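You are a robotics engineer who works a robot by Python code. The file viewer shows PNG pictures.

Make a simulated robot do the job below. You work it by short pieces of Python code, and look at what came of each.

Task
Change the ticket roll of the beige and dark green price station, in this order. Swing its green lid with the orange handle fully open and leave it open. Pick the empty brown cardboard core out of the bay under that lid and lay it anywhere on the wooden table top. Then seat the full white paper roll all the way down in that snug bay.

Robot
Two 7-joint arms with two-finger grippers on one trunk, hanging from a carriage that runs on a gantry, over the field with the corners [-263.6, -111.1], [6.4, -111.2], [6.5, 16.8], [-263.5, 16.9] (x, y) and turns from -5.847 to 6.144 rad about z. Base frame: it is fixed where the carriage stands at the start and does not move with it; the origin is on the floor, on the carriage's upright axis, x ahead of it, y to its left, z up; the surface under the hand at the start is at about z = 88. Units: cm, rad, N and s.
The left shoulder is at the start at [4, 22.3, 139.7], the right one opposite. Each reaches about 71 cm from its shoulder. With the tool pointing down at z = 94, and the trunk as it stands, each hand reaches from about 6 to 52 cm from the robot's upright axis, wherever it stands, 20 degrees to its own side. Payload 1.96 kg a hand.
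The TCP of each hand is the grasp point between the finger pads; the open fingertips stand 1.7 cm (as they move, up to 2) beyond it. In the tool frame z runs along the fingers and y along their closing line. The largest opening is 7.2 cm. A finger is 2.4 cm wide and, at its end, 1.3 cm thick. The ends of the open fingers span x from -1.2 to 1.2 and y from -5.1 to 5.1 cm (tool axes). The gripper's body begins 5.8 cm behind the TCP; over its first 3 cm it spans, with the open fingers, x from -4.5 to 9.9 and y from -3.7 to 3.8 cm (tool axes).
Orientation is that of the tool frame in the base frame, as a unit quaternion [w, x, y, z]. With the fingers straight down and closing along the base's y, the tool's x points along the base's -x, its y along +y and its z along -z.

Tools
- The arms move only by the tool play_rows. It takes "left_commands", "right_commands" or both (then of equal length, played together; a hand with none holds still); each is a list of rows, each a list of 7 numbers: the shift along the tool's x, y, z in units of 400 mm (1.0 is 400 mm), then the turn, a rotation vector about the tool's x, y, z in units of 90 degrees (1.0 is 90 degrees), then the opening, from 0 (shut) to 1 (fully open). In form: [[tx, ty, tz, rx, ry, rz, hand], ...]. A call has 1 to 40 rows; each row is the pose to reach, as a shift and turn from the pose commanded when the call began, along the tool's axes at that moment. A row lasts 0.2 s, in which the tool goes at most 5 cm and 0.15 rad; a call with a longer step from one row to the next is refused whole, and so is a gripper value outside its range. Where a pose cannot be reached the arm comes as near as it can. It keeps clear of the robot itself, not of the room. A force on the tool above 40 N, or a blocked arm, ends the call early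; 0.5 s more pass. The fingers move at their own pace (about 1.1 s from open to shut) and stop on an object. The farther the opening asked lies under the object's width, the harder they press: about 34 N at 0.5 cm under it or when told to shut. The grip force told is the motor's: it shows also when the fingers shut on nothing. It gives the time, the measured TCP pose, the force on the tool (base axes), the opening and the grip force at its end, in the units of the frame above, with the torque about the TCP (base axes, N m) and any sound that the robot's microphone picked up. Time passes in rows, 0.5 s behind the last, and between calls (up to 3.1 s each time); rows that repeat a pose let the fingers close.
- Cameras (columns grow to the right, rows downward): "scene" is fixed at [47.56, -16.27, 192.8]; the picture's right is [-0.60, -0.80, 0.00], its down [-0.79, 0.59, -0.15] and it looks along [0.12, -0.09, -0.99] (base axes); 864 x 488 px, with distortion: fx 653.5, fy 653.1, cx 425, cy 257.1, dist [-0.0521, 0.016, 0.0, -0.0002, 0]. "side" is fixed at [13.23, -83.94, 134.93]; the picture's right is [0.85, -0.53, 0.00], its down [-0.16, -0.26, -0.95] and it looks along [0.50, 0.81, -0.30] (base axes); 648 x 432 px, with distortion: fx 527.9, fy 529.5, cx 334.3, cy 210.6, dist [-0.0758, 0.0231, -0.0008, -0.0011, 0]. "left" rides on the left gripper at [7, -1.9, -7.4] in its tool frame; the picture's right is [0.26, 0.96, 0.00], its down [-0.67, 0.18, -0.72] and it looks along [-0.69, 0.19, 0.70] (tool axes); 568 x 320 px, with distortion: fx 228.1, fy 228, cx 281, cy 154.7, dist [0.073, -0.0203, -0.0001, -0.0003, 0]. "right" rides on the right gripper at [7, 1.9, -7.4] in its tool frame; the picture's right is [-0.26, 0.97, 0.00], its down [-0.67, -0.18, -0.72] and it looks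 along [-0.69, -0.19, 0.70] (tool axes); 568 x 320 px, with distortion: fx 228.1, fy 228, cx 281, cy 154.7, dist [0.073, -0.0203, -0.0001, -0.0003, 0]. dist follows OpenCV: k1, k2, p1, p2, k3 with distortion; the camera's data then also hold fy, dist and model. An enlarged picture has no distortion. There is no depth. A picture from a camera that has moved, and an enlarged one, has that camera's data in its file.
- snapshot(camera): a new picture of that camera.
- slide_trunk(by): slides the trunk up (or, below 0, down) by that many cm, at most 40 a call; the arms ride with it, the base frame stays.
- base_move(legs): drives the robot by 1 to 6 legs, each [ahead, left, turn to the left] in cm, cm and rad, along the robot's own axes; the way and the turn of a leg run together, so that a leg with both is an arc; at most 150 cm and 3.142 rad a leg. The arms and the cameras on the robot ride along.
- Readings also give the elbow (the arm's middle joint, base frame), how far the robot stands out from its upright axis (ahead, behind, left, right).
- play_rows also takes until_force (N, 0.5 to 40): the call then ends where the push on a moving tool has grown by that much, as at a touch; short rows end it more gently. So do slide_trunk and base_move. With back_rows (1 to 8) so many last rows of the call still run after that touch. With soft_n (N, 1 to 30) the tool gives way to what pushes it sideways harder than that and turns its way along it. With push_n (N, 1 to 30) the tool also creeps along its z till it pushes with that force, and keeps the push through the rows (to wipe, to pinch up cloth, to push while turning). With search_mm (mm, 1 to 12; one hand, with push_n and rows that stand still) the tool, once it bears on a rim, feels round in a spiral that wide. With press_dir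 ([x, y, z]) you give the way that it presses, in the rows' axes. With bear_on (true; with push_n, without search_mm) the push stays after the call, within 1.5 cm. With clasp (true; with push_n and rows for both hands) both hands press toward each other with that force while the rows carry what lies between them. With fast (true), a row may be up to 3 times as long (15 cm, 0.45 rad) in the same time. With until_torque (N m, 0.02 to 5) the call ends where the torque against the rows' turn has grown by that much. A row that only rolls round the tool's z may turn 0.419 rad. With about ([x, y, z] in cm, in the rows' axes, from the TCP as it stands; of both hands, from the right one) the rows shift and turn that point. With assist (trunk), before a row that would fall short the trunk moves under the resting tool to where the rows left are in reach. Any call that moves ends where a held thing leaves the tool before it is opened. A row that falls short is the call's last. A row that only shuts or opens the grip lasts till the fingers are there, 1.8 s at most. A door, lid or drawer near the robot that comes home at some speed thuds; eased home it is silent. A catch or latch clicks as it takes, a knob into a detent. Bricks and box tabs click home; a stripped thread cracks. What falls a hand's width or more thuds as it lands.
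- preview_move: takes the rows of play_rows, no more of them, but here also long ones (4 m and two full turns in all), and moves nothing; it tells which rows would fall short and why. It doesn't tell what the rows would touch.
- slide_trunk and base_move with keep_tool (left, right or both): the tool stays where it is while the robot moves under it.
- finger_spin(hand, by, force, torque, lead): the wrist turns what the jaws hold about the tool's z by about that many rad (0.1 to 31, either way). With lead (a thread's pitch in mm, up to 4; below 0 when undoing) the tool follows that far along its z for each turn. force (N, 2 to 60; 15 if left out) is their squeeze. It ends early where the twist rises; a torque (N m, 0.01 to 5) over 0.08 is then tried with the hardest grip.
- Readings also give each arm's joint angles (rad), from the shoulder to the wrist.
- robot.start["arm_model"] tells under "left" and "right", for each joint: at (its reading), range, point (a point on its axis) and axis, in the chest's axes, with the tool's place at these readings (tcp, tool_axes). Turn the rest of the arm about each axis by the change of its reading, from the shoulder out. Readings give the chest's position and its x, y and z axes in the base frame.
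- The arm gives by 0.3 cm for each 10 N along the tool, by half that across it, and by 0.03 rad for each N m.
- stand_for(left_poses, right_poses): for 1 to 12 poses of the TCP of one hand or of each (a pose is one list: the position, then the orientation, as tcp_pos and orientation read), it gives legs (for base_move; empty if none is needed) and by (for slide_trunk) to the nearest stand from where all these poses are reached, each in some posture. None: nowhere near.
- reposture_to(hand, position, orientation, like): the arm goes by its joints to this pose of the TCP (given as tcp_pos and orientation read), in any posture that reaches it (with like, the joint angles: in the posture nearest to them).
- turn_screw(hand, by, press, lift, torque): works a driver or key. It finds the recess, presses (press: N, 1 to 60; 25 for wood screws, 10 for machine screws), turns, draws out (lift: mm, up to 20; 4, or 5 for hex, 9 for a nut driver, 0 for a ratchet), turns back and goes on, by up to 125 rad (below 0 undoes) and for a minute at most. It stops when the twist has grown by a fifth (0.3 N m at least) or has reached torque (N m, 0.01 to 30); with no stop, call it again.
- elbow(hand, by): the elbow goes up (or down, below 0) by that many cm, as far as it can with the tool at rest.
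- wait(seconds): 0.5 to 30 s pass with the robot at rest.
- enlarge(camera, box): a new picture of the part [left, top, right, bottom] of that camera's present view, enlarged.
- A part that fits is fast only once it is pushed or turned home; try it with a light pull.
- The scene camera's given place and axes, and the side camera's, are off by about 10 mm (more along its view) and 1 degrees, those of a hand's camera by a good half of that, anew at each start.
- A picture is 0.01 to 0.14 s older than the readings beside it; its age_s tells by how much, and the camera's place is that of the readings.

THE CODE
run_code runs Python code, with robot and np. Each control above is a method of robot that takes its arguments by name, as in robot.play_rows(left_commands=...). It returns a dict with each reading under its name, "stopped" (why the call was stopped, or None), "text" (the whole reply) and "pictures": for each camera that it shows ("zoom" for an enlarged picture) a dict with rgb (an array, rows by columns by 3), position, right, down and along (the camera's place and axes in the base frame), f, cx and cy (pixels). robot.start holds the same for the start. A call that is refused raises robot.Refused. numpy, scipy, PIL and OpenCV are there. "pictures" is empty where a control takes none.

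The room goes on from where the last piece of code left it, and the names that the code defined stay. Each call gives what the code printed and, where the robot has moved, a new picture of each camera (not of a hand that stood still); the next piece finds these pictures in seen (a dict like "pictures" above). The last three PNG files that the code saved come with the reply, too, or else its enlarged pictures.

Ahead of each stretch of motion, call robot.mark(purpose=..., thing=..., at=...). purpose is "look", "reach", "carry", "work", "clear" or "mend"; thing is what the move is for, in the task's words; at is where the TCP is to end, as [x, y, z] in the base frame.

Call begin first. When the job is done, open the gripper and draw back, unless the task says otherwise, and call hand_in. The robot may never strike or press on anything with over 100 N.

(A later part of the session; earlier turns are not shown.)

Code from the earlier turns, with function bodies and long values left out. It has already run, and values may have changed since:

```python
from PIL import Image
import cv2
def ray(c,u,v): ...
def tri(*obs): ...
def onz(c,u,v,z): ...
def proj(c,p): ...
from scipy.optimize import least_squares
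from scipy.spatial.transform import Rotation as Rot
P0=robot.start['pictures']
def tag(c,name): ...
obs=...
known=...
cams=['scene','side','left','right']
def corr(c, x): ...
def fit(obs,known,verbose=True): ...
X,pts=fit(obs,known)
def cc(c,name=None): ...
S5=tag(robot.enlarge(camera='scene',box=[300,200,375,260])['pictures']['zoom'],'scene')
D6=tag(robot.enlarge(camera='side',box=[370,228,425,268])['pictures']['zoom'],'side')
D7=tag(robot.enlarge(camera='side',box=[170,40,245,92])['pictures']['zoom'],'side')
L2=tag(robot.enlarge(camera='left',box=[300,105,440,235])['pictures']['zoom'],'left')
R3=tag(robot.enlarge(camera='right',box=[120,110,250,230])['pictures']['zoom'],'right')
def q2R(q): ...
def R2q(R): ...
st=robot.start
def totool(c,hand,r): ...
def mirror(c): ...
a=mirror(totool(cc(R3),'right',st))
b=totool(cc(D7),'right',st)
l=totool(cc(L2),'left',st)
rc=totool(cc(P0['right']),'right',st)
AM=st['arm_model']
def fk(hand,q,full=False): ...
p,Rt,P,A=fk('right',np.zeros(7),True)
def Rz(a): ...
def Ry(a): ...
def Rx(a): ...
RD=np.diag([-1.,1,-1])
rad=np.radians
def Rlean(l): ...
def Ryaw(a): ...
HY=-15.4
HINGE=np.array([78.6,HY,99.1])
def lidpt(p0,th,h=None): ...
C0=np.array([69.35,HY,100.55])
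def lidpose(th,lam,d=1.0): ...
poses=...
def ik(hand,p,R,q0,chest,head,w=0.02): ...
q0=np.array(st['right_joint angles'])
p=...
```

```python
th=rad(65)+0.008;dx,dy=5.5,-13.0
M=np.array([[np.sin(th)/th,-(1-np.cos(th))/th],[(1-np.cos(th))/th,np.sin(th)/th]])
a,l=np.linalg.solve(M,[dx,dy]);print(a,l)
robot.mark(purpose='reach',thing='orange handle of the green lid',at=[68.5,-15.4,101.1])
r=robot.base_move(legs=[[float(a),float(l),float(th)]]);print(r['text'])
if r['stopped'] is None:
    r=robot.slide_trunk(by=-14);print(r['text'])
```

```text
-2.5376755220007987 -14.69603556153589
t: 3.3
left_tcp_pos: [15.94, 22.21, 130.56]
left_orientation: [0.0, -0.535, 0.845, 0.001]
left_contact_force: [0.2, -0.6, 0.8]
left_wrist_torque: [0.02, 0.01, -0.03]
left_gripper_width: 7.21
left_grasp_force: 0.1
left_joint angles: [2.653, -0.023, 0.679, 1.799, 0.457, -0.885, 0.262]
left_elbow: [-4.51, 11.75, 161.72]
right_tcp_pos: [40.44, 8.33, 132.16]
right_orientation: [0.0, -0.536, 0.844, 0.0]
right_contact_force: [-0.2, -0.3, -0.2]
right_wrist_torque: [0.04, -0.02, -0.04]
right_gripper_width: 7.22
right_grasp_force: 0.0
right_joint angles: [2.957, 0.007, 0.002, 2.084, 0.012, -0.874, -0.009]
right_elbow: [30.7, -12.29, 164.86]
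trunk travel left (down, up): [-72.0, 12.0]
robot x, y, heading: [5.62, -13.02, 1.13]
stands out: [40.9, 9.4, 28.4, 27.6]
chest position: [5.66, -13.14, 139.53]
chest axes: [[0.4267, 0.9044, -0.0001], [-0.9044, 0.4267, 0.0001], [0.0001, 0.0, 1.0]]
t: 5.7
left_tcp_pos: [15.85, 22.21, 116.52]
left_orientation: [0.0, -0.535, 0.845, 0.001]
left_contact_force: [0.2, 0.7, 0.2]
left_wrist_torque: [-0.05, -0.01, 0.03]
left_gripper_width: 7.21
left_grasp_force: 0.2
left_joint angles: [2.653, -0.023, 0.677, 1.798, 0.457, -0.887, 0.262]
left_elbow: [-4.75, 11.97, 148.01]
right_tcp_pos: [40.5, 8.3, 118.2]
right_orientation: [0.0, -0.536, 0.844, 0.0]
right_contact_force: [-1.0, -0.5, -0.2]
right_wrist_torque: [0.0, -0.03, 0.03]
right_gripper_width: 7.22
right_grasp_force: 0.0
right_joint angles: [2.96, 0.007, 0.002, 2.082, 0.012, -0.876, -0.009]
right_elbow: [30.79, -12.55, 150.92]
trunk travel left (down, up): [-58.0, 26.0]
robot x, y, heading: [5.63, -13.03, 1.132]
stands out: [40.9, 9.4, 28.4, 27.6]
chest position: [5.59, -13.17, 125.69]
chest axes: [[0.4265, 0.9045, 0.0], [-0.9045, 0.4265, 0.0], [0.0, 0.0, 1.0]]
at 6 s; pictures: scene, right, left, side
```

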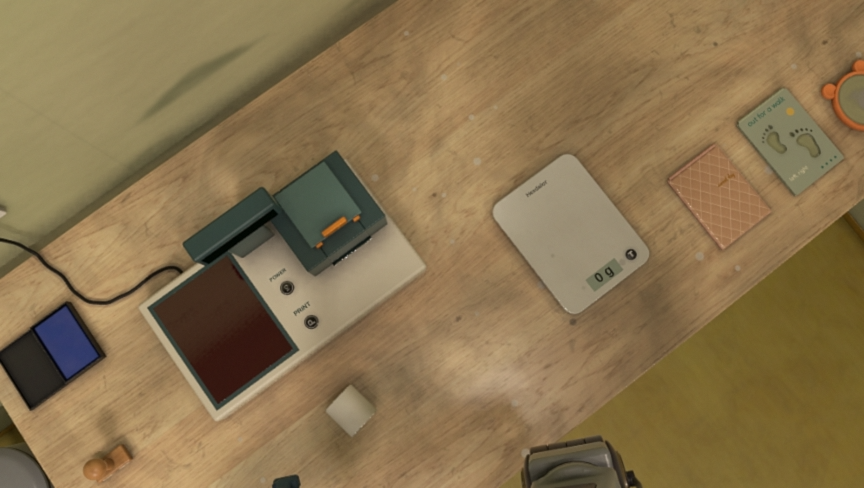

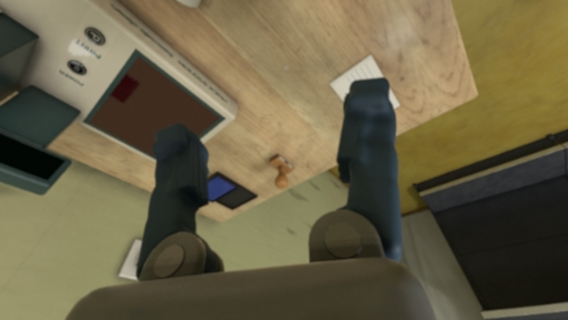

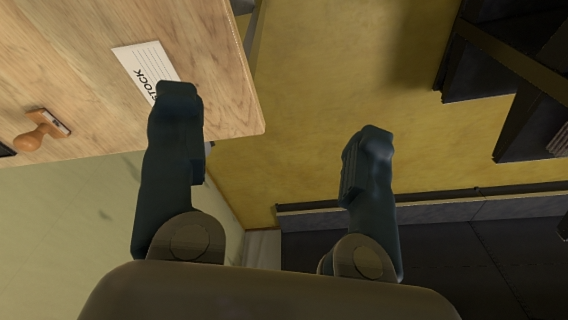

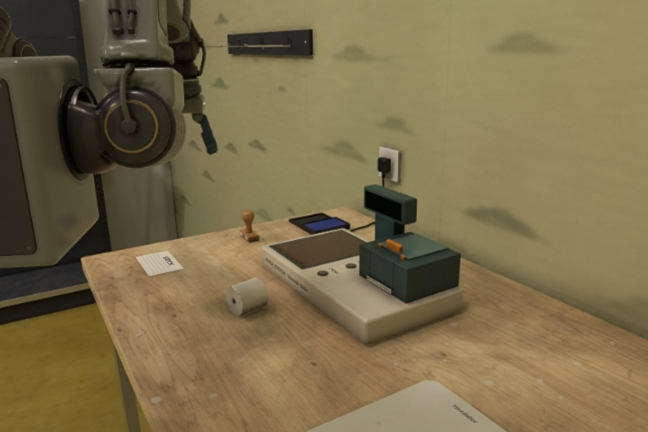

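```python
from scipy.spatial.transform import Slerp
from scipy.interpolate import CubicSpline, PchipInterpolator
last=r
def meas(r=None):
    r=r or last
    return np.array(r['right_tcp_pos'],float),q2R(r['right_orientation'])
cmd=list(meas());grip=1.0
def torows(path,base=None):
    p0,R0=base or cmd;rows=[]
    for p,R,g in path:
        rows.append([float(v) for v in list(R0.T@(np.array(p)-p0)/40)+list(Rot.from_matrix(R0.T@R).as_rotvec()/(np.pi/2))+[g]])
    return rows
def ease(n): 
    t=np.arange(1,n+1)/n; return 0.35*t+0.65*(3*t*t-2*t**3)
def line(p1,R1,g1,n,start=None,g0=None):
    p0,R0=start or cmd;g0=grip if g0 is None else g0
    sl=Slerp([0,1],Rot.from_matrix([R0,R1]))
    return [(p0+(np.array(p1)-p0)*s,sl(min(s,1)).as_matrix(),g0+(g1-g0)*s) for s in ease(n)]
def show(r):
    for k in('t','stopped','right_tcp_pos','right_orientation','right_contact_force','right_wrist_torque','right_gripper_width','right_grasp_force','right_joint angles','right_elbow','chest position'):
        print(k,r.get(k))
    known_=set(k for k in robot.start)
    for ln in r['text'].split('\n'):
        if ln.split(':')[0] not in known_: print('>>',ln)
def play(path,**kw):
    global last,cmd,grip
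    r=robot.play_rows(right_commands=torows(path),**kw);last=r
    if r['stopped'] is None and not any(k in kw for k in('soft_n','push_n')): cmd=[np.array(path[-1][0],float),path[-1][1]]
    else: cmd=list(meas(r))
    grip=path[-1][2]
    show(r);p,R=meas(r)
    print('meas-cmd',p-np.array(path[-1][0]),np.degrees(Rot.from_matrix(R@path[-1][1].T).as_rotvec()))
    return r
def prev(path): print(robot.preview_move(right_commands=torows(path))['text'])
R60=Rlean(60);G=np.array([68.9,HY,101.5]);PRE=G-5*R60[:,2]+[0,0,0.3]
path=line(PRE,R60,0.82,16)
prev(path)
prev(path+[(G,R60,.82)]+[(*lidpose(t,l),.5) for t,l in[(10,52),(20,45),(30,38),(45,28),(60,21),(75,17),(90,15),(100,15),(110,15),(120,18)]])
```

```text
right hand would fall short: row 8, 9, 10, 11, 12, 13, 14, 15, 16 (row 8: joint 1, 4 at its end (1 is at the shoulder); short by 2.0 cm and 0.087 rad; another posture of the arm reaches the last pose; with assist the robot looks for a place from which the rows are in reach)
right hand would fall short: row 8, 9, 10, 11, 12, 13, 14, 15, 16, 17, 18, 19, 20, 21, 22, 23, 24, 25, 26, 27 (row 8: joint 1, 4 at its end (1 is at the shoulder); short by 2.0 cm and 0.087 rad; another posture of the arm reaches the last pose; with assist the robot looks for a place from which the rows are in reach)
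at 6 s; pictures: scene, side
```

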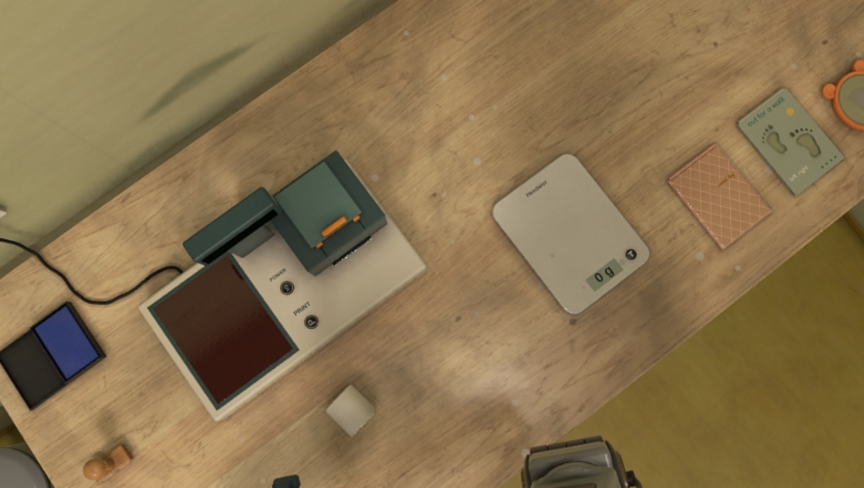

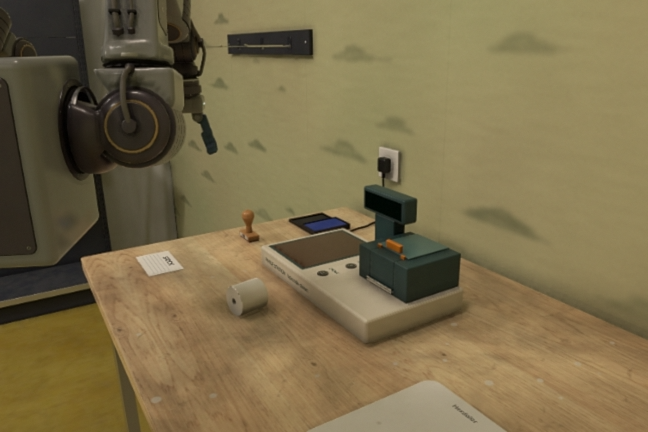

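```python
def chest(r=None):
    r=r or last;A=np.array(r['chest axes']);return np.array(r['chest position']),np.arctan2(A[0][1],A[0][0])
CH,HD=chest();qn=np.array(last['right_joint angles'])
def wfk(q):
    p,R=fk('right',q);return CH+Rz(HD)@p,Rz(HD)@R
print(wfk(qn)[0],cmd[0])
qg,e=ik('right',PRE,R60,np.array([2.3,.7,-.6,2.1,0,1,0]),CH,HD);print(qg,e)
def jpath(p1,R1,g1,n,qg):
    qn=np.array(last['right_joint angles']);out=[]
    d0=cmd[0]-wfk(qn)[0];d1=np.array(p1)-wfk(qg)[0]
    for s in ease(n):
        p,R=wfk(qn+(qg-qn)*s);out.append((p+d0*(1-s)+d1*s,R,grip+(g1-grip)*s))
    out[-1]=(np.array(p1),R1,g1)
    return out
def steps(path):
    P=[cmd[0]]+[p for p,_,_ in path];Rs=[cmd[1]]+[R for _,R,_ in path]
    return round(np.linalg.norm(np.diff(P,axis=0),axis=1).max(),2),round(max(Rot.from_matrix(a.T@b).magnitude() for a,b in zip(Rs,Rs[1:])),3)
path=jpath(PRE,R60,.82,16,qg)
for p,R,g in path: print(p,R[:,2])
print(steps(path));prev(path)
prev(path+[(G,R60,.82)]+[(*lidpose(t,l),.5) for t,l in[(10,52),(20,45),(30,38),(45,28),(60,21),(75,17),(90,15),(100,15),(110,15),(120,18)]])
```

```text
[ 40.48   8.27 118.19] [ 40.5   8.3 118.2]
[ 2.49  0.71 -0.52  2.33  0.71  1.07  0.66] 0.0002084373663722229
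[ 41.52   8.49 117.61] [ 0.01  0.03 -1.  ]
[ 43.04   8.66 116.75] [ 0.04  0.08 -1.  ]
[ 45.04   8.66 115.65] [ 0.08  0.12 -0.99]
[ 47.43   8.35 114.35] [ 0.13  0.17 -0.98]
[ 50.1    7.59 112.9 ] [ 0.2   0.2  -0.96]
[ 52.9    6.29 111.37] [ 0.29  0.21 -0.93]
[ 55.65   4.42 109.84] [ 0.38  0.21 -0.9 ]
[ 58.17   2.06 108.41] [ 0.47  0.19 -0.86]
[ 60.32  -0.66 107.15] [ 0.56  0.15 -0.82]
[ 62.02  -3.54 106.14] [ 0.64  0.11 -0.76]
[ 63.24  -6.39 105.39] [ 0.7   0.08 -0.71]
[ 64.03  -9.01 104.89] [ 0.76  0.04 -0.65]
[ 64.45 -11.29 104.58] [ 0.8   0.02 -0.6 ]
[ 64.62 -13.13 104.41] [ 0.83  0.01 -0.56]
[ 64.62 -14.5  104.33] [ 0.85  0.   -0.52]
[ 64.57 -15.4  104.3 ] [ 0.87  0.   -0.5 ]
(np.float64(3.74), 0.149)
every row is in reach
every row is in reach
at 6 s; pictures: scene, side
```

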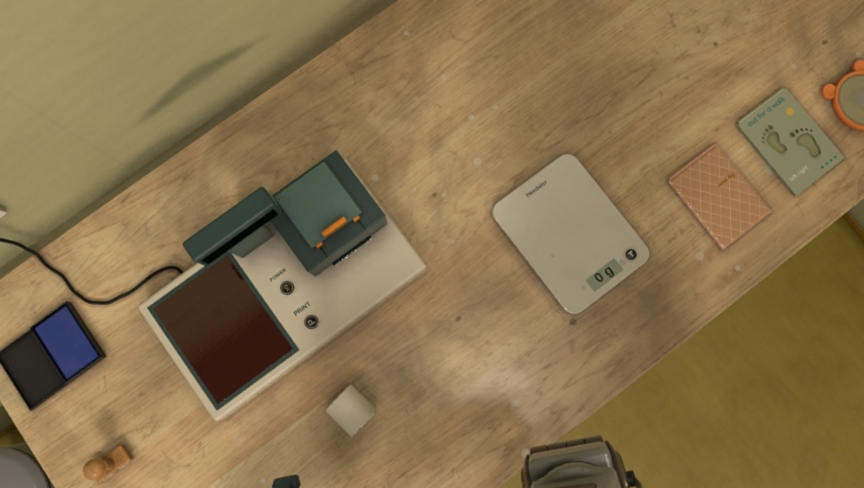

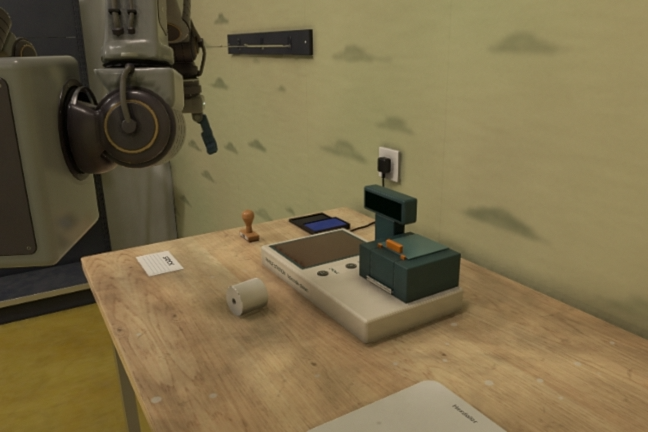

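```python
path=jpath(PRE,R60,.82,18,qg);print(steps(path))
robot.mark(purpose='reach',thing='orange handle of the green lid',at=G.tolist())
r=play(path)
```

```text
(np.float64(3.33), 0.133)
t 10.0
stopped None
right_tcp_pos [64.3, -15.46, 104.23]
right_orientation [0.499, 0.001, 0.866, 0.0]
right_contact_force [-0.1, 0.0, 0.5]
right_wrist_torque [0.0, 0.02, 0.01]
right_gripper_width 5.96
right_grasp_force 0.0
right_joint angles [2.246, 0.45, -0.565, 2.34, 0.562, 1.035, 0.895]
right_elbow [46.91, -7.01, 138.19]
chest position [5.59, -13.17, 125.69]
>> right joints allow a turn about the tool's z of: [2.618, -4.887]
meas-cmd [-0.27 -0.06 -0.07] [ 0.06  0.1  -0.1 ]
at 10 s; pictures: scene, right, side
```

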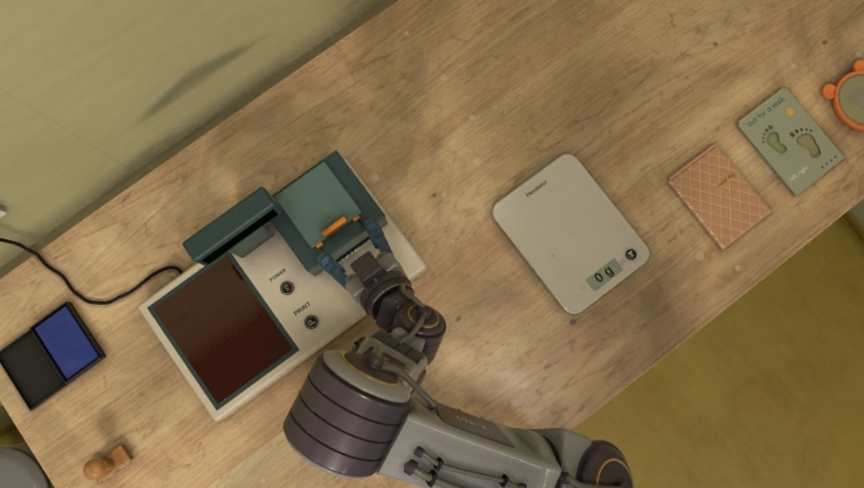

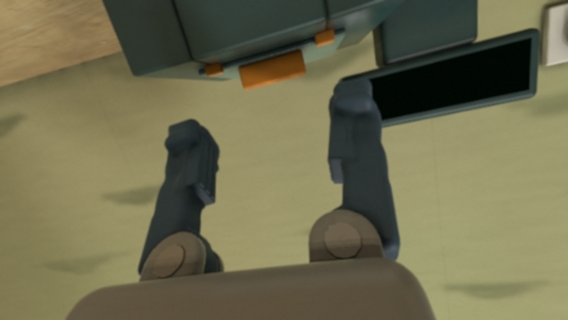

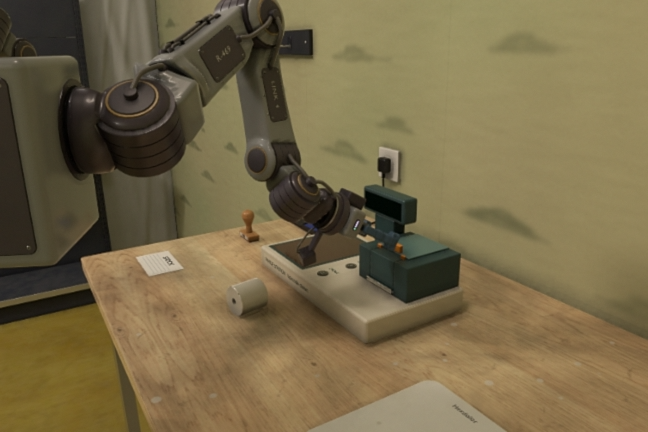

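```python
rA=last
R4=tag(robot.enlarge(camera='right',box=[120,0,400,150])['pictures']['zoom'],'right')
S6=tag(robot.enlarge(camera='scene',box=[290,200,410,295])['pictures']['zoom'],'scene')
D8=tag(robot.enlarge(camera='side',box=[345,210,425,270])['pictures']['zoom'],'side')
for k,p in {'hTFR':[69.05,-17.4,100.8],'hTFL':[69.05,-13.42,100.8],'hBFR':[69.05,-17.4,99.35],'hBFL':[69.05,-13.42,99.35],'boxTFR':pts['boxTFR'],'seamR':[66.68,-18.78,98.87],'seamL':[66.67,-11.99,98.91]}.items(): print(k,proj(cc(R4),p))
p,R=meas()
for y in(-3.6,3.6):
    q=p+R@[0,y,1.8];print(y,proj(cc(S6),q),proj(cc(D8),q),proj(cc(R4),q))
```

```text
hTFR [249.29 170.71]
hTFL [382.89 135.91]
hBFR [235.76 119.12]
hBFL [372.31  80.31]
boxTFR [ 25.15 141.17]
seamR [146.94 101.64]
seamL [429.37  17.97]
-3.6 [520.92 139.62] [374.28 212.4 ] [177.84 287.61]
3.6 [306.33 294.61] [191.55 126.04] [472.51 223.94]
at 10 s; pictures: 032_zoom.png, 033_zoom.png, 034_zoom.png
```

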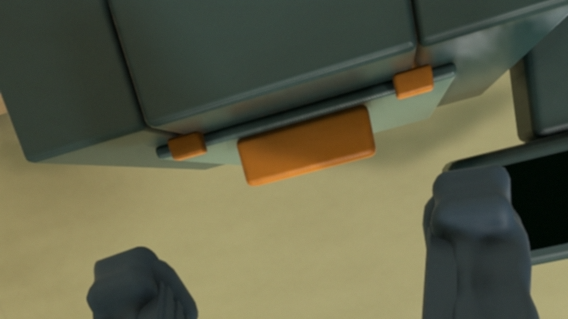

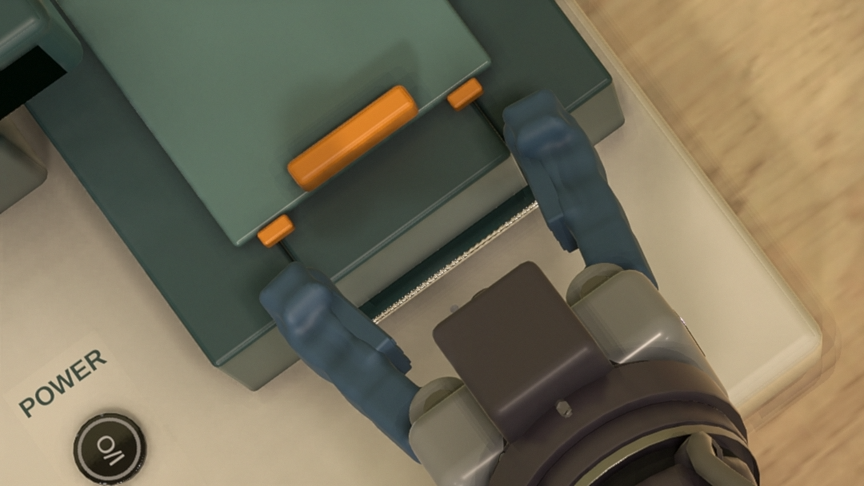

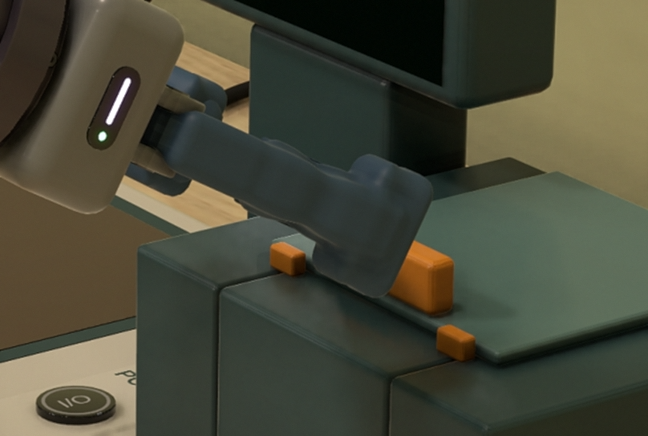

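```python
obs.update({
'hTFR':[(S5,503,160),(D6,352,199),(R4,249,185)],
'hTFL':[(S5,322,289),(D6,203,131),(R4,375,153)],
'hBFR':[(S5,512,178),(D6,352,277),(R4,237,141)],
'hBFL':[(S5,338,302),(D6,202,205),(R4,366,106)],
'seamR':[(S5,657,240),(D6,288,371),(R4,148,126)],
'seamL':[(S5,352,461),(D6,31,236),(R4,417,44)],
})
obs['boxTFR'].append((R4,28,160));obs['lidFR'].append((R4,157,153));obs['lidFL'].append((R4,455,69))
X,pts=fit(obs,known)
p,R=meas()
def draw(c,P,name,col=(255,0,0)):
    im=np.ascontiguousarray(c['rgb']).copy()
    for q in P:
        u,v=proj(cc(c),q);cv2.circle(im,(int(round(u)),int(round(v))),2,col,-1)
    Image.fromarray(im).save(name)
F=[p+R@[x,y,z] for y in(-4.3,4.3) for x in(-1.2,0,1.2) for z in(0,1.8)]+[p+R@[0,y,-5.2] for y in(-3.0,3.0)]
draw(D8,F,'a.png');draw(S6,F,'b.png');draw(R4,F,'c.png')
```

```text
scene [-0.51 -0.17  0.09] [-0.14  0.33 -0.41]
side [0.19 0.35 0.58] [ 0.15 -0.03  0.19]
left [ 0.04 -0.48 -0.11] [-0.24  0.02 -0.38]
right [-0.46 -0.23  0.19] [ 0.13  0.01 -0.08]
wFL [58.84 15.09 92.84] [0.26 0.32 0.32] [np.float64(0.9), np.float64(0.5), np.float64(0.9), np.float64(0.8)]
wFR [58.91 -0.19 92.8 ] [0.23 0.28 0.28] [np.float64(0.7), np.float64(0.5), np.float64(1.2), np.float64(0.1)]
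wBL [78.27 15.25 92.56] [0.32 0.34 0.36] [np.float64(0.8), np.float64(0.4), np.float64(0.9), np.float64(1.7)]
wBR [77.45 -0.19 93.57] [0.31 0.3  0.42] [np.float64(0.5), np.float64(1.4), np.float64(1.6)]
print [61.17 -4.18 93.08] [0.23 0.28 0.28] [np.float64(0.1), np.float64(0.3), np.float64(0.2)]
power [67.76 -4.23 93.04] [0.24 0.28 0.3 ] [np.float64(0.5), np.float64(0.3), np.float64(0.4)]
boxTFR [ 66.52 -22.47  99.29] [0.2  0.27 0.25] [np.float64(1.9), np.float64(0.9), np.float64(0.5), np.float64(0.8), np.float64(0.2)]
boxBFR [ 66.63 -22.55  92.99] [0.23 0.29 0.29] [np.float64(1.4), np.float64(0.7), np.float64(0.2), np.float64(1.4)]
boxTBR [ 78.85 -22.57  99.29] [0.25 0.29 0.29] [np.float64(0.2), np.float64(0.2), np.float64(0.5), np.float64(1.2)]
tabR [ 68.62 -18.98  99.92] [0.22 0.27 0.26] [np.float64(0.8), np.float64(0.3), np.float64(0.7), np.float64(0.1)]
hole [43.95 -1.49 90.65] [0.23 0.28 0.26] [np.float64(0.3), np.float64(0.1)]
T [ 39.8  -51.14  89.92] [0.31 0.5  0.81] [np.float64(0.1), np.float64(0.3)]
spot1 [ 36.72 -37.28  88.16] [0.3  0.4  0.91] [np.float64(0.2), np.float64(0.4)]
spot2 [ 48.21 -22.84  87.89] [0.24 0.3  0.43] [np.float64(0.4), np.float64(0.0), np.float64(0.3)]
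spot3 [ 32.61 -60.3   88.47] [0.33 0.64 0.89] [np.float64(0.1), np.float64(0.2)]
lidFR [ 68.89 -20.05  99.59] [0.21 0.27 0.24] [np.float64(0.9), np.float64(1.2), np.float64(0.3)]
lidBR [ 78.42 -20.12  99.62] [0.25 0.29 0.3 ] [np.float64(0.0), np.float64(0.0)]
lidBL [ 78.51 -11.13  99.56] [0.25 0.28 0.31] [np.float64(0.5), np.float64(0.8)]
lidFL [ 69.02 -11.22  99.58] [0.22 0.26 0.24] [np.float64(0.5), np.float64(4.7), np.float64(0.5)]
boxTFL [66.61 -8.71 99.21] [0.22 0.27 0.27] [np.float64(0.5), np.float64(0.7)]
boxBFL [66.61 -8.7  92.84] [0.24 0.29 0.3 ] [np.float64(0.2), np.float64(0.3)]
tabL [ 68.63 -12.31  99.87] [0.22 0.27 0.27] [np.float64(0.1), np.float64(0.1)]
hTFR [ 69.   -17.57 101.13] [0.21 0.26 0.23] [np.float64(1.6), np.float64(0.4), np.float64(0.1)]
hTFL [ 69.   -13.71 101.13] [0.21 0.26 0.23] [np.float64(2.2), np.float64(3.1), np.float64(0.2)]
hBFR [ 68.98 -17.57  99.85] [0.21 0.26 0.24] [np.float64(2.8), np.float64(4.0), np.float64(0.3)]
hBFL [ 68.97 -13.72  99.86] [0.22 0.26 0.24] [np.float64(1.6), np.float64(5.1), np.float64(0.4)]
seamR [ 66.6  -18.99  99.3 ] [0.21 0.27 0.24] [np.float64(1.5), np.float64(3.7), np.float64(0.3)]
seamL [ 66.58 -12.29  99.26] [0.22 0.26 0.24] [np.float64(2.6), np.float64(1.8), np.float64(0.2)]
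[-3.51  1.36]
[-0.25  2.45]
[ 2.27 -1.25]
[4.43 0.12]
at 10 s; pictures: a.png, b.png, c.png
```

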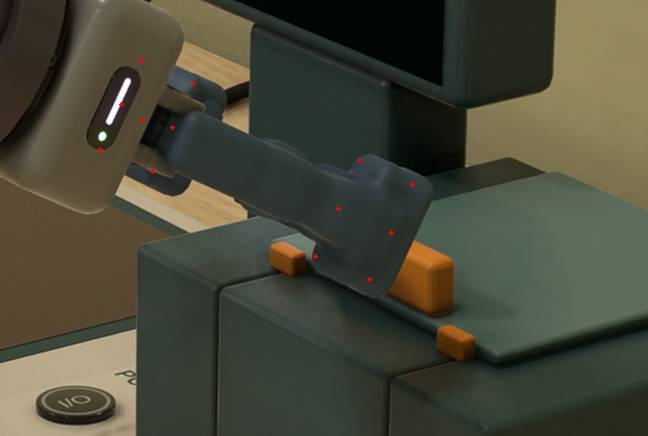

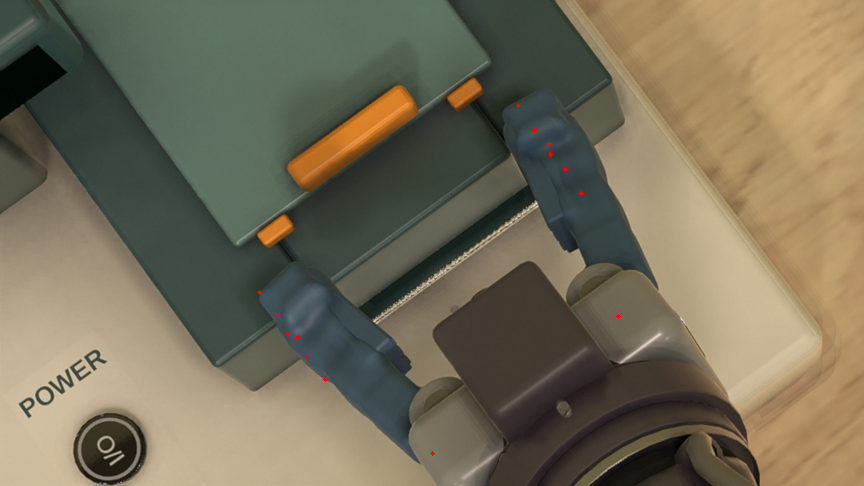

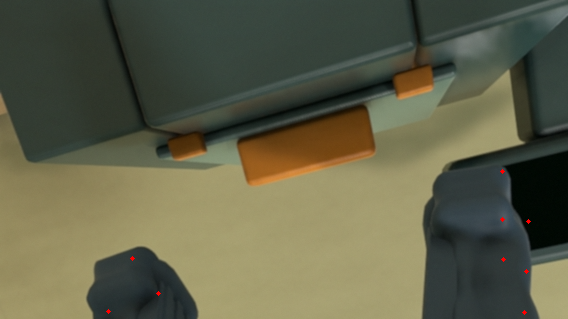

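```python
TA=meas(rA);TR0=(np.array(st['right_tcp_pos']),q2R(st['right_orientation']));TL0=(np.array(st['left_tcp_pos']),q2R(st['left_orientation']))
RA=tag(dict(seen['right']),'right') if np.linalg.norm(seen['right']['position']-R4['position'])<.05 else None
print(RA is not None)
# tool features: prior, sigma, [(cam,u,v,pose,(sx,sy))]
tf={
'disc':([2.0,2.0,-5.2],.5,[(P0['right'],343,240,TR0,(1,1)),(P0['right'],169,259,TR0,(1,-1)),(P0['left'],189,242,TL0,(1,-1)),(P0['left'],369,262,TL0,(1,1))]),
'tipIn':([1.2,3.3,1.9],.3,[(R4,442,171,TA,(1,1)),(R4,146,247,TA,(1,-1)),(S6,504,110,TA,(-1,-1)),(S6,294,262,TA,(-1,1))]),
'tipOut':([1.2,4.4,1.7],.3,[(R4,508,168,TA,(1,1)),(R4,95,264,TA,(1,-1)),(S6,545,90,TA,(-1,-1)),(S6,260,295,TA,(-1,1)),(D8,425,182,TA,(-1,-1)),(D8,380,294,TA,(1,-1))]),
'pad':([.75,2.7,-1.9],.3,[(S6,568,250,TA,(-1,-1)),(S6,411,366,TA,(-1,1))]),
'body':([3.5,3.6,-5.8],.8,[(S6,641,272,TA,(-1,-1)),(S6,409,424,TA,(-1,1))]),
}
def fit2(obs,known,tf,verbose=True):
    names=list(obs);tn=list(tf);N=24+3*len(names)
    x0=np.concatenate([np.zeros(24)]+[tri(*obs[n])[0] for n in names]+[tf[n][0] for n in tn])
    def res(x):
        X={n:x[6*i:6*i+6] for i,n in enumerate(cams)};r=[];cache={}
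        def C(c):
            if id(c) not in cache: cache[id(c)]=corr(c,X[c['cam']])
            return cache[id(c)]
        for n in cams:
            k=1 if n in('scene','side') else 0.55
            r+=list(X[n][:3]/(0.011*k))+list(X[n][3:]/(np.array([.6,.6,1.])*k))
        for i,n in enumerate(names):
            p=x[24+3*i:27+3*i]
            for c,u,v in obs[n]:
                s=max(1.0,c['f']/1200)*1.2
                if c['cam'] in('left','right'): s=np.hypot(s,0.05*c['f']/np.linalg.norm(p-c['position']))
                r+=list((proj(C(c),p)-[u,v])/s)
        for c,u,v,p in known: r+=list((proj(C(c),p)-[u,v])/(c['f']*0.003))
        for i,n in enumerate(tn):
            t=x[N+3*i:N+3*i+3];r+=list((t-tf[n][0])/tf[n][1])
            for c,u,v,T,(sx,sy) in tf[n][2]:
                p=T[0]+T[1]@(t*[sx,sy,1]);r+=list((proj(C(c),p)-[u,v])/((0.1 if c['cam'] in('scene','side') else .06)*c['f']/np.linalg.norm(p-c['position'])))
        return np.array(r)
    s=least_squares(res,x0,loss='soft_l1',f_scale=2,max_nfev=25)
    X={n:s.x[6*i:6*i+6] for i,n in enumerate(cams)}
    pts={n:s.x[24+3*i:27+3*i] for i,n in enumerate(names)}
    C=np.linalg.inv(s.jac.T@s.jac)
    for n in cams: print(n,np.degrees(X[n][:3]),X[n][3:])
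    for i,n in enumerate(names):
        print(n,pts[n],np.sqrt(np.diag(C))[24+3*i:27+3*i],[float(np.round(np.linalg.norm(proj(corr(c,X[c['cam']]),pts[n])-[u,v]),1)) for c,u,v in obs[n]])
    for i,n in enumerate(tn):
        t=s.x[N+3*i:N+3*i+3];print(n,t,[np.round(proj(corr(c,X[c['cam']]),T[0]+T[1]@(t*[sx,sy,1]))-[u,v],0).tolist() for c,u,v,T,(sx,sy) in tf[n][2]])
    return X,pts
X,pts=fit2(obs,known,tf)
```

```text
True
scene [-0.18 -0.04 -0.12] [-0.78  0.89 -0.39]
side [0.27 0.3  0.59] [0.17 0.05 0.36]
left [-0.25 -0.48 -0.14] [ 0.04 -0.2  -0.06]
right [-0.52 -0.25  0.39] [ 0.49 -0.17 -0.04]
wFL [58.93 15.35 92.87] [0.17 0.17 0.23] [0.9, 0.6, 1.0, 1.1]
wFR [59.05  0.15 92.74] [0.15 0.11 0.18] [0.3, 0.5, 1.0, 0.3]
wBL [78.35 15.56 92.58] [0.24 0.18 0.24] [0.6, 0.6, 0.9, 1.7]
wBR [77.62  0.18 93.49] [0.25 0.12 0.34] [0.6, 1.4, 1.6]
print [61.33 -3.84 93.01] [0.15 0.11 0.17] [0.2, 0.3, 0.6]
power [67.93 -3.88 92.96] [0.17 0.11 0.18] [0.6, 0.4, 0.7]
boxTFR [ 66.72 -22.12  99.19] [0.13 0.07 0.1 ] [2.5, 0.9, 1.2, 0.8, 0.5]
boxBFR [ 66.86 -22.2   92.84] [0.15 0.09 0.15] [1.0, 0.5, 0.6, 1.1]
boxTBR [ 79.11 -22.19  99.16] [0.18 0.09 0.14] [0.9, 0.3, 0.1, 1.7]
tabR [ 68.84 -18.6   99.79] [0.15 0.08 0.13] [1.4, 0.7, 1.3, 0.6]
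hole [44.09 -1.12 90.57] [0.13 0.15 0.19] [0.4, 0.2]
T [ 40.11 -51.51  88.39] [0.21 0.43 0.79] [0.4, 0.5]
spot1 [ 37.02 -37.4   86.32] [0.2  0.3  0.93] [0.5, 0.9]
spot2 [ 48.31 -22.4   87.57] [0.18 0.16 0.42] [0.3, 2.9, 2.0]
spot3 [ 32.74 -61.04  86.65] [0.19 0.58 0.87] [0.5, 0.8]
lidFR [ 69.11 -19.69  99.51] [0.14 0.07 0.1 ] [1.6, 1.1, 0.9]
lidBR [ 78.69 -19.71  99.5 ] [0.18 0.1  0.15] [0.2, 0.3]
lidBL [ 78.74 -10.71  99.46] [0.18 0.1  0.16] [0.1, 0.2]
lidFL [ 69.22 -10.82  99.53] [0.15 0.06 0.1 ] [0.6, 3.5, 1.0]
boxTFL [66.79 -8.33 99.13] [0.15 0.1  0.16] [0.4, 0.6]
boxBFL [66.79 -8.35 92.76] [0.16 0.11 0.18] [0.5, 0.7]
tabL [ 68.84 -11.93  99.78] [0.15 0.1  0.15] [0.1, 0.1]
hTFR [ 69.21 -17.21 101.05] [0.14 0.06 0.09] [0.8, 0.5, 0.2]
hTFL [ 69.21 -13.33 101.06] [0.15 0.06 0.09] [3.2, 3.9, 0.8]
hBFR [ 69.19 -17.21  99.76] [0.14 0.06 0.1 ] [3.2, 3.9, 0.6]
hBFL [ 69.18 -13.35  99.78] [0.15 0.05 0.1 ] [0.7, 5.4, 1.0]
seamR [ 66.8  -18.64  99.2 ] [0.14 0.06 0.1 ] [1.3, 3.3, 0.6]
seamL [ 66.78 -11.9   99.19] [0.15 0.06 0.1 ] [2.0, 1.0, 0.5]
disc [ 1.3   2.44 -4.84] [[-0.0, -1.0], [-0.0, 1.0], [0.0, -1.0], [-0.0, -0.0]]
tipIn [1.4  3.48 2.03] [[-0.0, 3.0], [-1.0, -1.0], [-0.0, 0.0], [-1.0, -1.0]]
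tipOut [1.39 4.72 1.72] [[-1.0, -1.0], [1.0, 1.0], [1.0, 1.0], [0.0, 0.0], [3.0, 1.0], [-3.0, 0.0]]
pad [ 0.36  2.58 -2.42] [[-1.0, 0.0], [-2.0, -1.0]]
body [ 3.1   3.45 -6.49] [[-9.0, -2.0], [-0.0, 8.0]]
at 10 s; pictures: none, as the robot has not moved
```

```python
HY=-15.27;HINGE=np.array([78.7,HY,99.42])
cmd=[meas(rA)[0],R60]
G=np.array([68.9,HY,101.75])
path=line(G,R60,0.70,7)
robot.mark(purpose='reach',thing='orange handle of the green lid',at=G.tolist())
r=play(path,until_force=3)
if r['stopped'] is None:
    r=play([(G,R60,0.51)])
    R5=tag(robot.enlarge(camera='right',box=[170,50,400,200])['pictures']['zoom'],'right')
    S7=tag(robot.enlarge(camera='scene',box=[290,190,400,275])['pictures']['zoom'],'scene')
    D9=tag(robot.enlarge(camera='side',box=[365,220,425,265])['pictures']['zoom'],'side')
```

```text
t 12.7
stopped None
right_tcp_pos [69.06, -15.3, 101.78]
right_orientation [0.501, 0.001, 0.866, 0.0]
right_contact_force [-0.8, 0.6, 0.0]
right_wrist_torque [-0.01, -0.01, 0.0]
right_gripper_width 5.09
right_grasp_force 0.0
right_joint angles [2.143, 0.504, -0.623, 2.112, 0.318, 0.951, 0.709]
right_elbow [48.64, -7.13, 135.85]
chest position [5.59, -13.17, 125.69]
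>> right joints allow a turn about the tool's z of: [3.142, -6.283]
meas-cmd [ 0.16 -0.03  0.03] [ 0.06 -0.1  -0.1 ]
t 13.8
stopped None
right_tcp_pos [69.24, -15.22, 101.76]
right_orientation [0.5, 0.001, 0.866, 0.001]
right_contact_force [2.3, 2.1, -0.7]
right_wrist_torque [-0.01, -0.01, 0.0]
right_gripper_width 3.74
right_grasp_force 19.1
right_joint angles [2.142, 0.504, -0.623, 2.11, 0.314, 0.949, 0.709]
right_elbow [48.64, -7.13, 135.85]
chest position [5.61, -13.14, 125.69]
>> left_mean force: [-0.08, 0.26, 0.1]
>> right_mean force: [0.43, 1.52, -0.02]
>> right joints allow a turn about the tool's z of: [3.142, -6.283]
meas-cmd [0.34 0.05 0.01] [ 0.16 -0.   -0.04]
at 14 s; pictures: scene, right, side, 037_zoom.png, 038_zoom.png, 039_zoom.png
```

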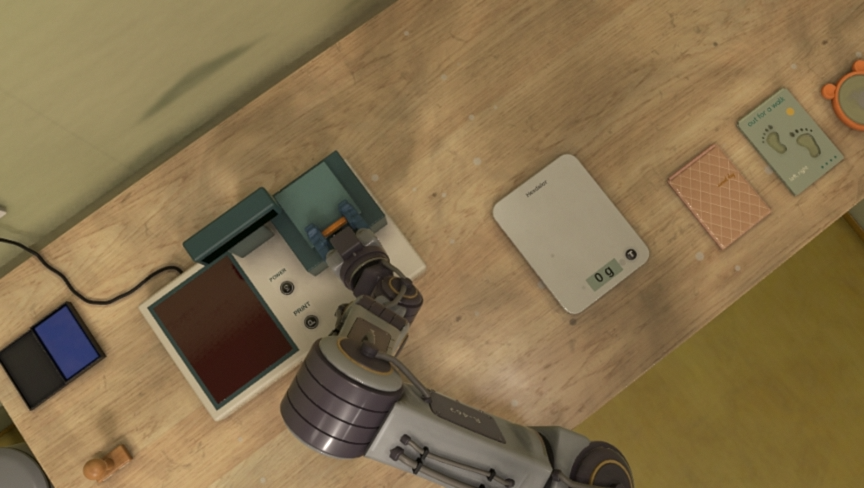

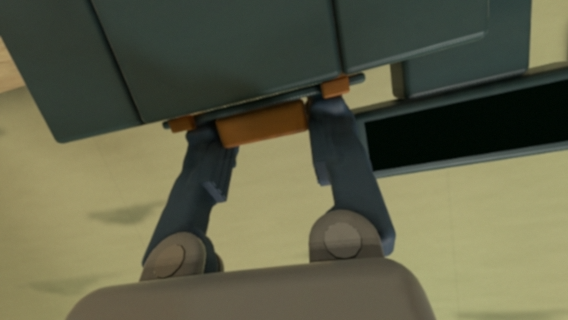

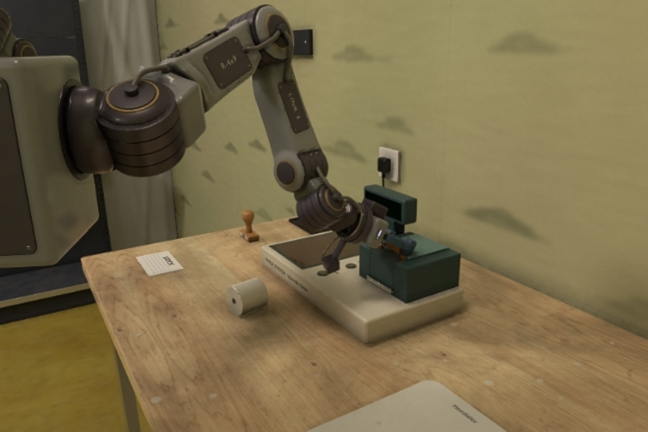

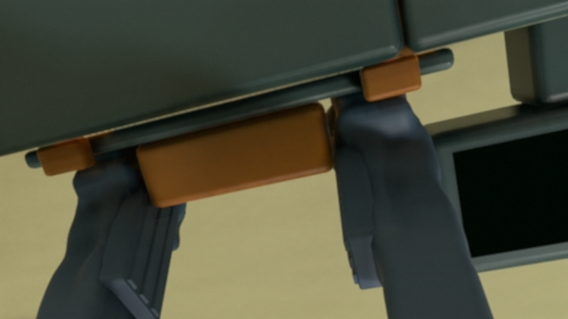

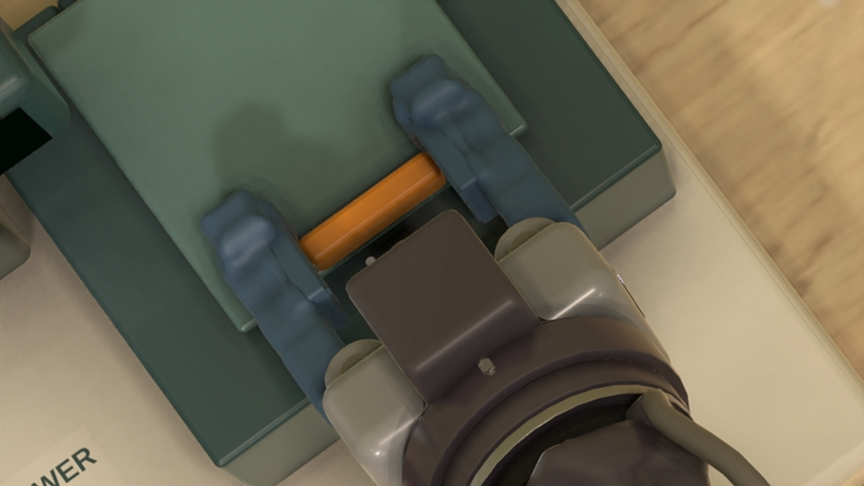

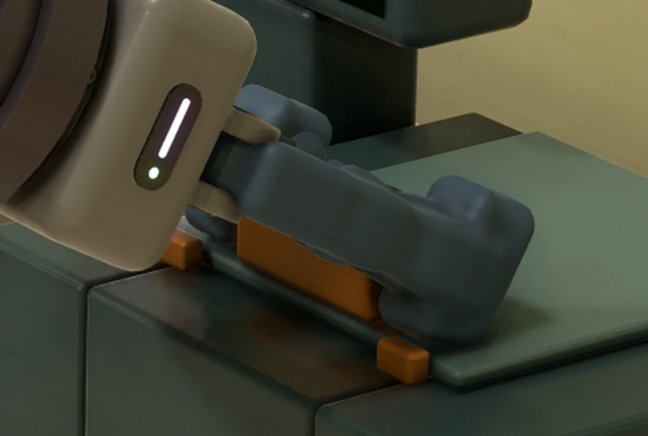

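```python
C0=np.array([69.6,HY,100.8]);tC=R60.T@(C0-G);print(tC)
lam=PchipInterpolator([0,15,30,45,60,75,90,105,125],[60,46,35,27,21,17,15,14,14])
def lp(th,g=0.51):
    R=Rlean(float(lam(th)));return (lidpt(C0,th)-R@tC,R,g)
path=[lp(t) for t in[1,2.5,5,8,12,16,20,24,28,32,35]]
print(steps(path))
robot.mark(purpose='work',thing='green lid',at=lp(105)[0].tolist())
r=play(path,until_force=16)
S8=tag(robot.enlarge(camera='scene',box=[255,145,395,265])['pictures']['zoom'],'scene')
D10=tag(robot.enlarge(camera='side',box=[365,190,470,275])['pictures']['zoom'],'side')
```

```text
[0.47 0.   1.08]
(np.float64(0.7), 0.063)
t 14.8
stopped stopped in row 3 (right hand): the held thing left the tool; the commanded pose is now the measured one
right_tcp_pos [69.26, -15.14, 101.99]
right_orientation [0.492, -0.001, 0.871, -0.002]
right_contact_force [0.3, 3.0, 2.1]
right_wrist_torque [0.06, 0.02, -0.03]
right_gripper_width 3.74
right_grasp_force 0.5
right_joint angles [2.152, 0.478, -0.658, 2.115, 0.251, 0.92, 0.675]
right_elbow [48.05, -6.85, 135.8]
chest position [5.6, -13.14, 125.69]
>> right joints allow a turn about the tool's z of: [3.142, -6.283]
>> stopped in row 3 (right hand): the held thing left the tool; the commanded pose is now the measured one
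meas-cmd [-2.6   0.13 -4.95] [ -0.25 -26.86   0.05]
at 15 s; pictures: scene, side, 042_zoom.png, 043_zoom.png
```

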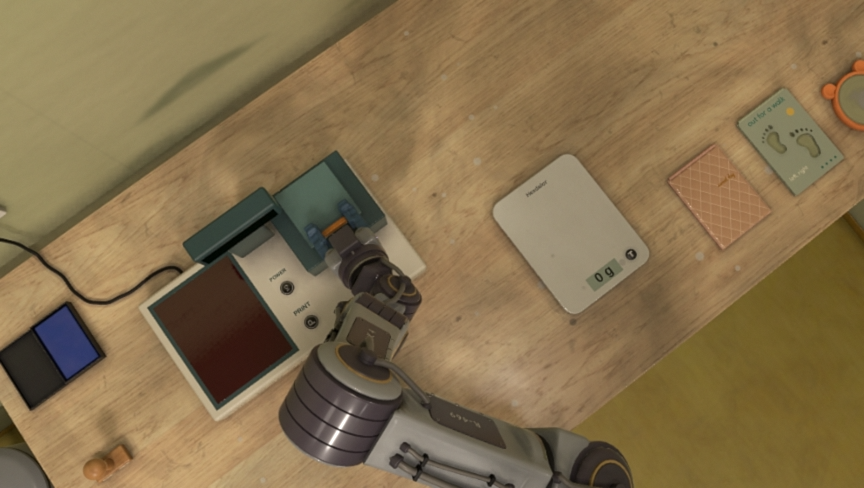

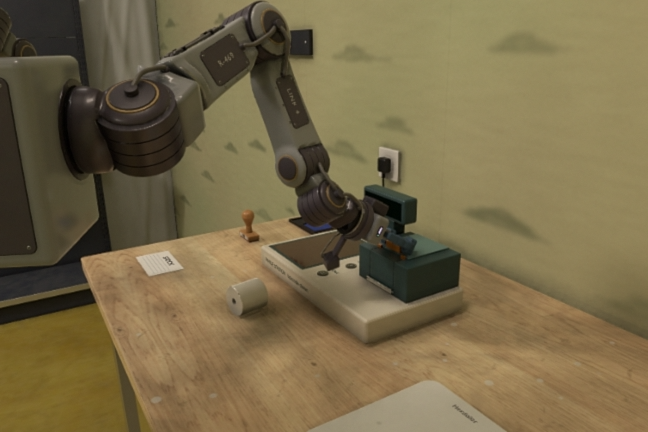

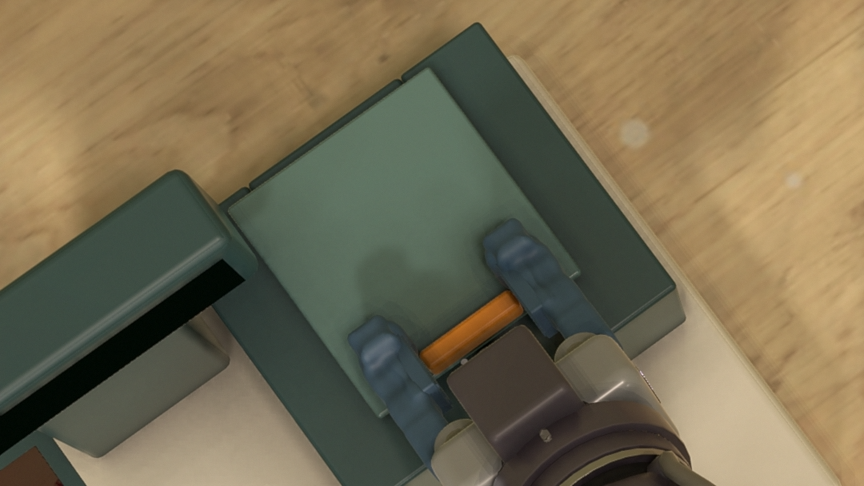

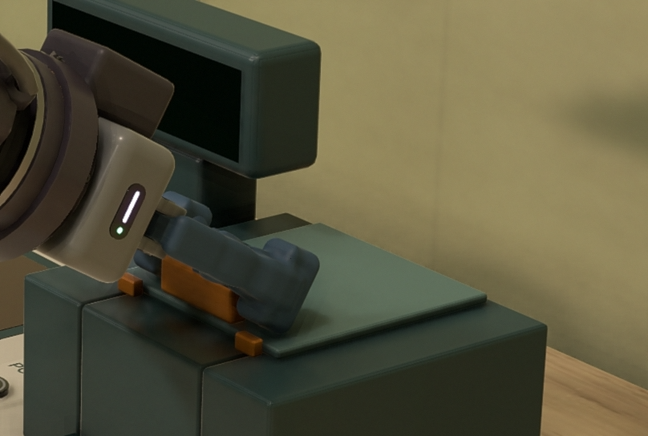

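```python
R6=tag(robot.enlarge(camera='right',box=[170,50,400,200])['pictures']['zoom'],'right')
R7=tag(robot.enlarge(camera='right',box=[180,100,270,170])['pictures']['zoom'],'right')
D11=tag(robot.enlarge(camera='side',box=[375,228,420,265])['pictures']['zoom'],'side')
```

```text
at 15 s; pictures: 045_zoom.png, 046_zoom.png, 047_zoom.png
```

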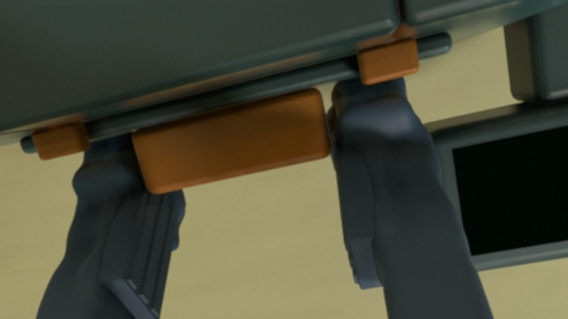

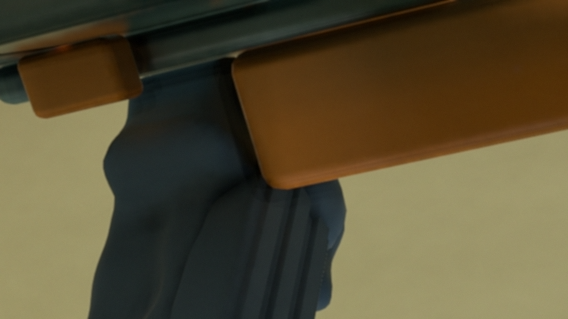

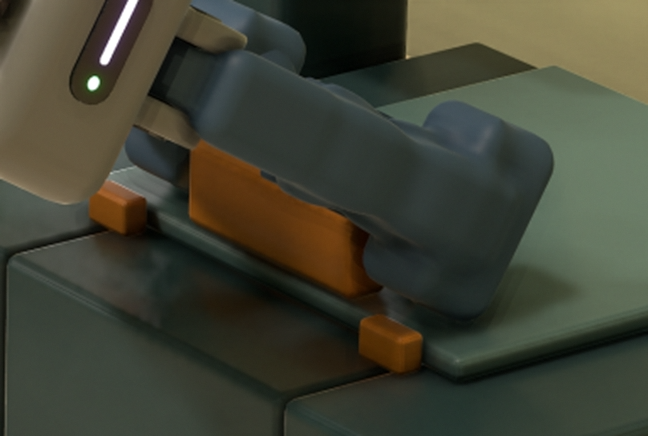

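```python
def locate(c,items):
    # shift of known world points that best explains their pixels in camera c
    s=least_squares(lambda d:np.concatenate([proj(c,np.array(p)+d)-uv for p,uv in items]),np.zeros(3))
    return s.x,np.round(s.fun,1)
p,R=meas()
for nm,c,it in(('now',R6,[('hTFR',(153,193)),('hTFL',(329,155)),('hBFR',(134,133)),('hBFL',(318,90)),('lidFR',(21,146)),('lidFL',(451,44)),('seamL',(399,28))]),
            ('grip',R5,[('hTFR',(158,207)),('hTFL',(333,168)),('hBFR',(138,147)),('hBFL',(322,104)),('lidFR',(26,160)),('lidFL',(453,61)),('seamL',(400,50))])):
    print(nm,*locate(cc(c),[(pts[k],uv) for k,uv in it]))
print(p)
F=[p+R@[x,y,z] for y in(-3.3,) for x in(-1.2,0,1.2) for z in(0,1,2.0)]+[p+R@[x,-2,z] for x in(-.75,.75) for z in(-2,-1,0,1)]
draw(D11,F,'a.png')
F=[p+R@[x,y,z] for y in(-1.87,1.87) for x in(-.75,.75) for z in(-2,-1,0,1,2)]
draw(R6,F,'b.png');draw(R7,F,'c.png')
```

```text
now [-0.07  0.07  0.06] [-1.3  0.3  1.4  0.4 -0.8  0.4 -1.9  0.8  2.4  1.5 -1.4  0.2  1.2 -2.4]
grip [-0.01 -0.02  0.02] [-1.6 -0.9  0.3  0.5 -0.5  0.6 -3.2  1.2  2.6  1.9 -1.8 -2.   3.1 -0.7]
[ 69.26 -15.14 101.99]
at 15 s; pictures: a.png, b.png, c.png
```

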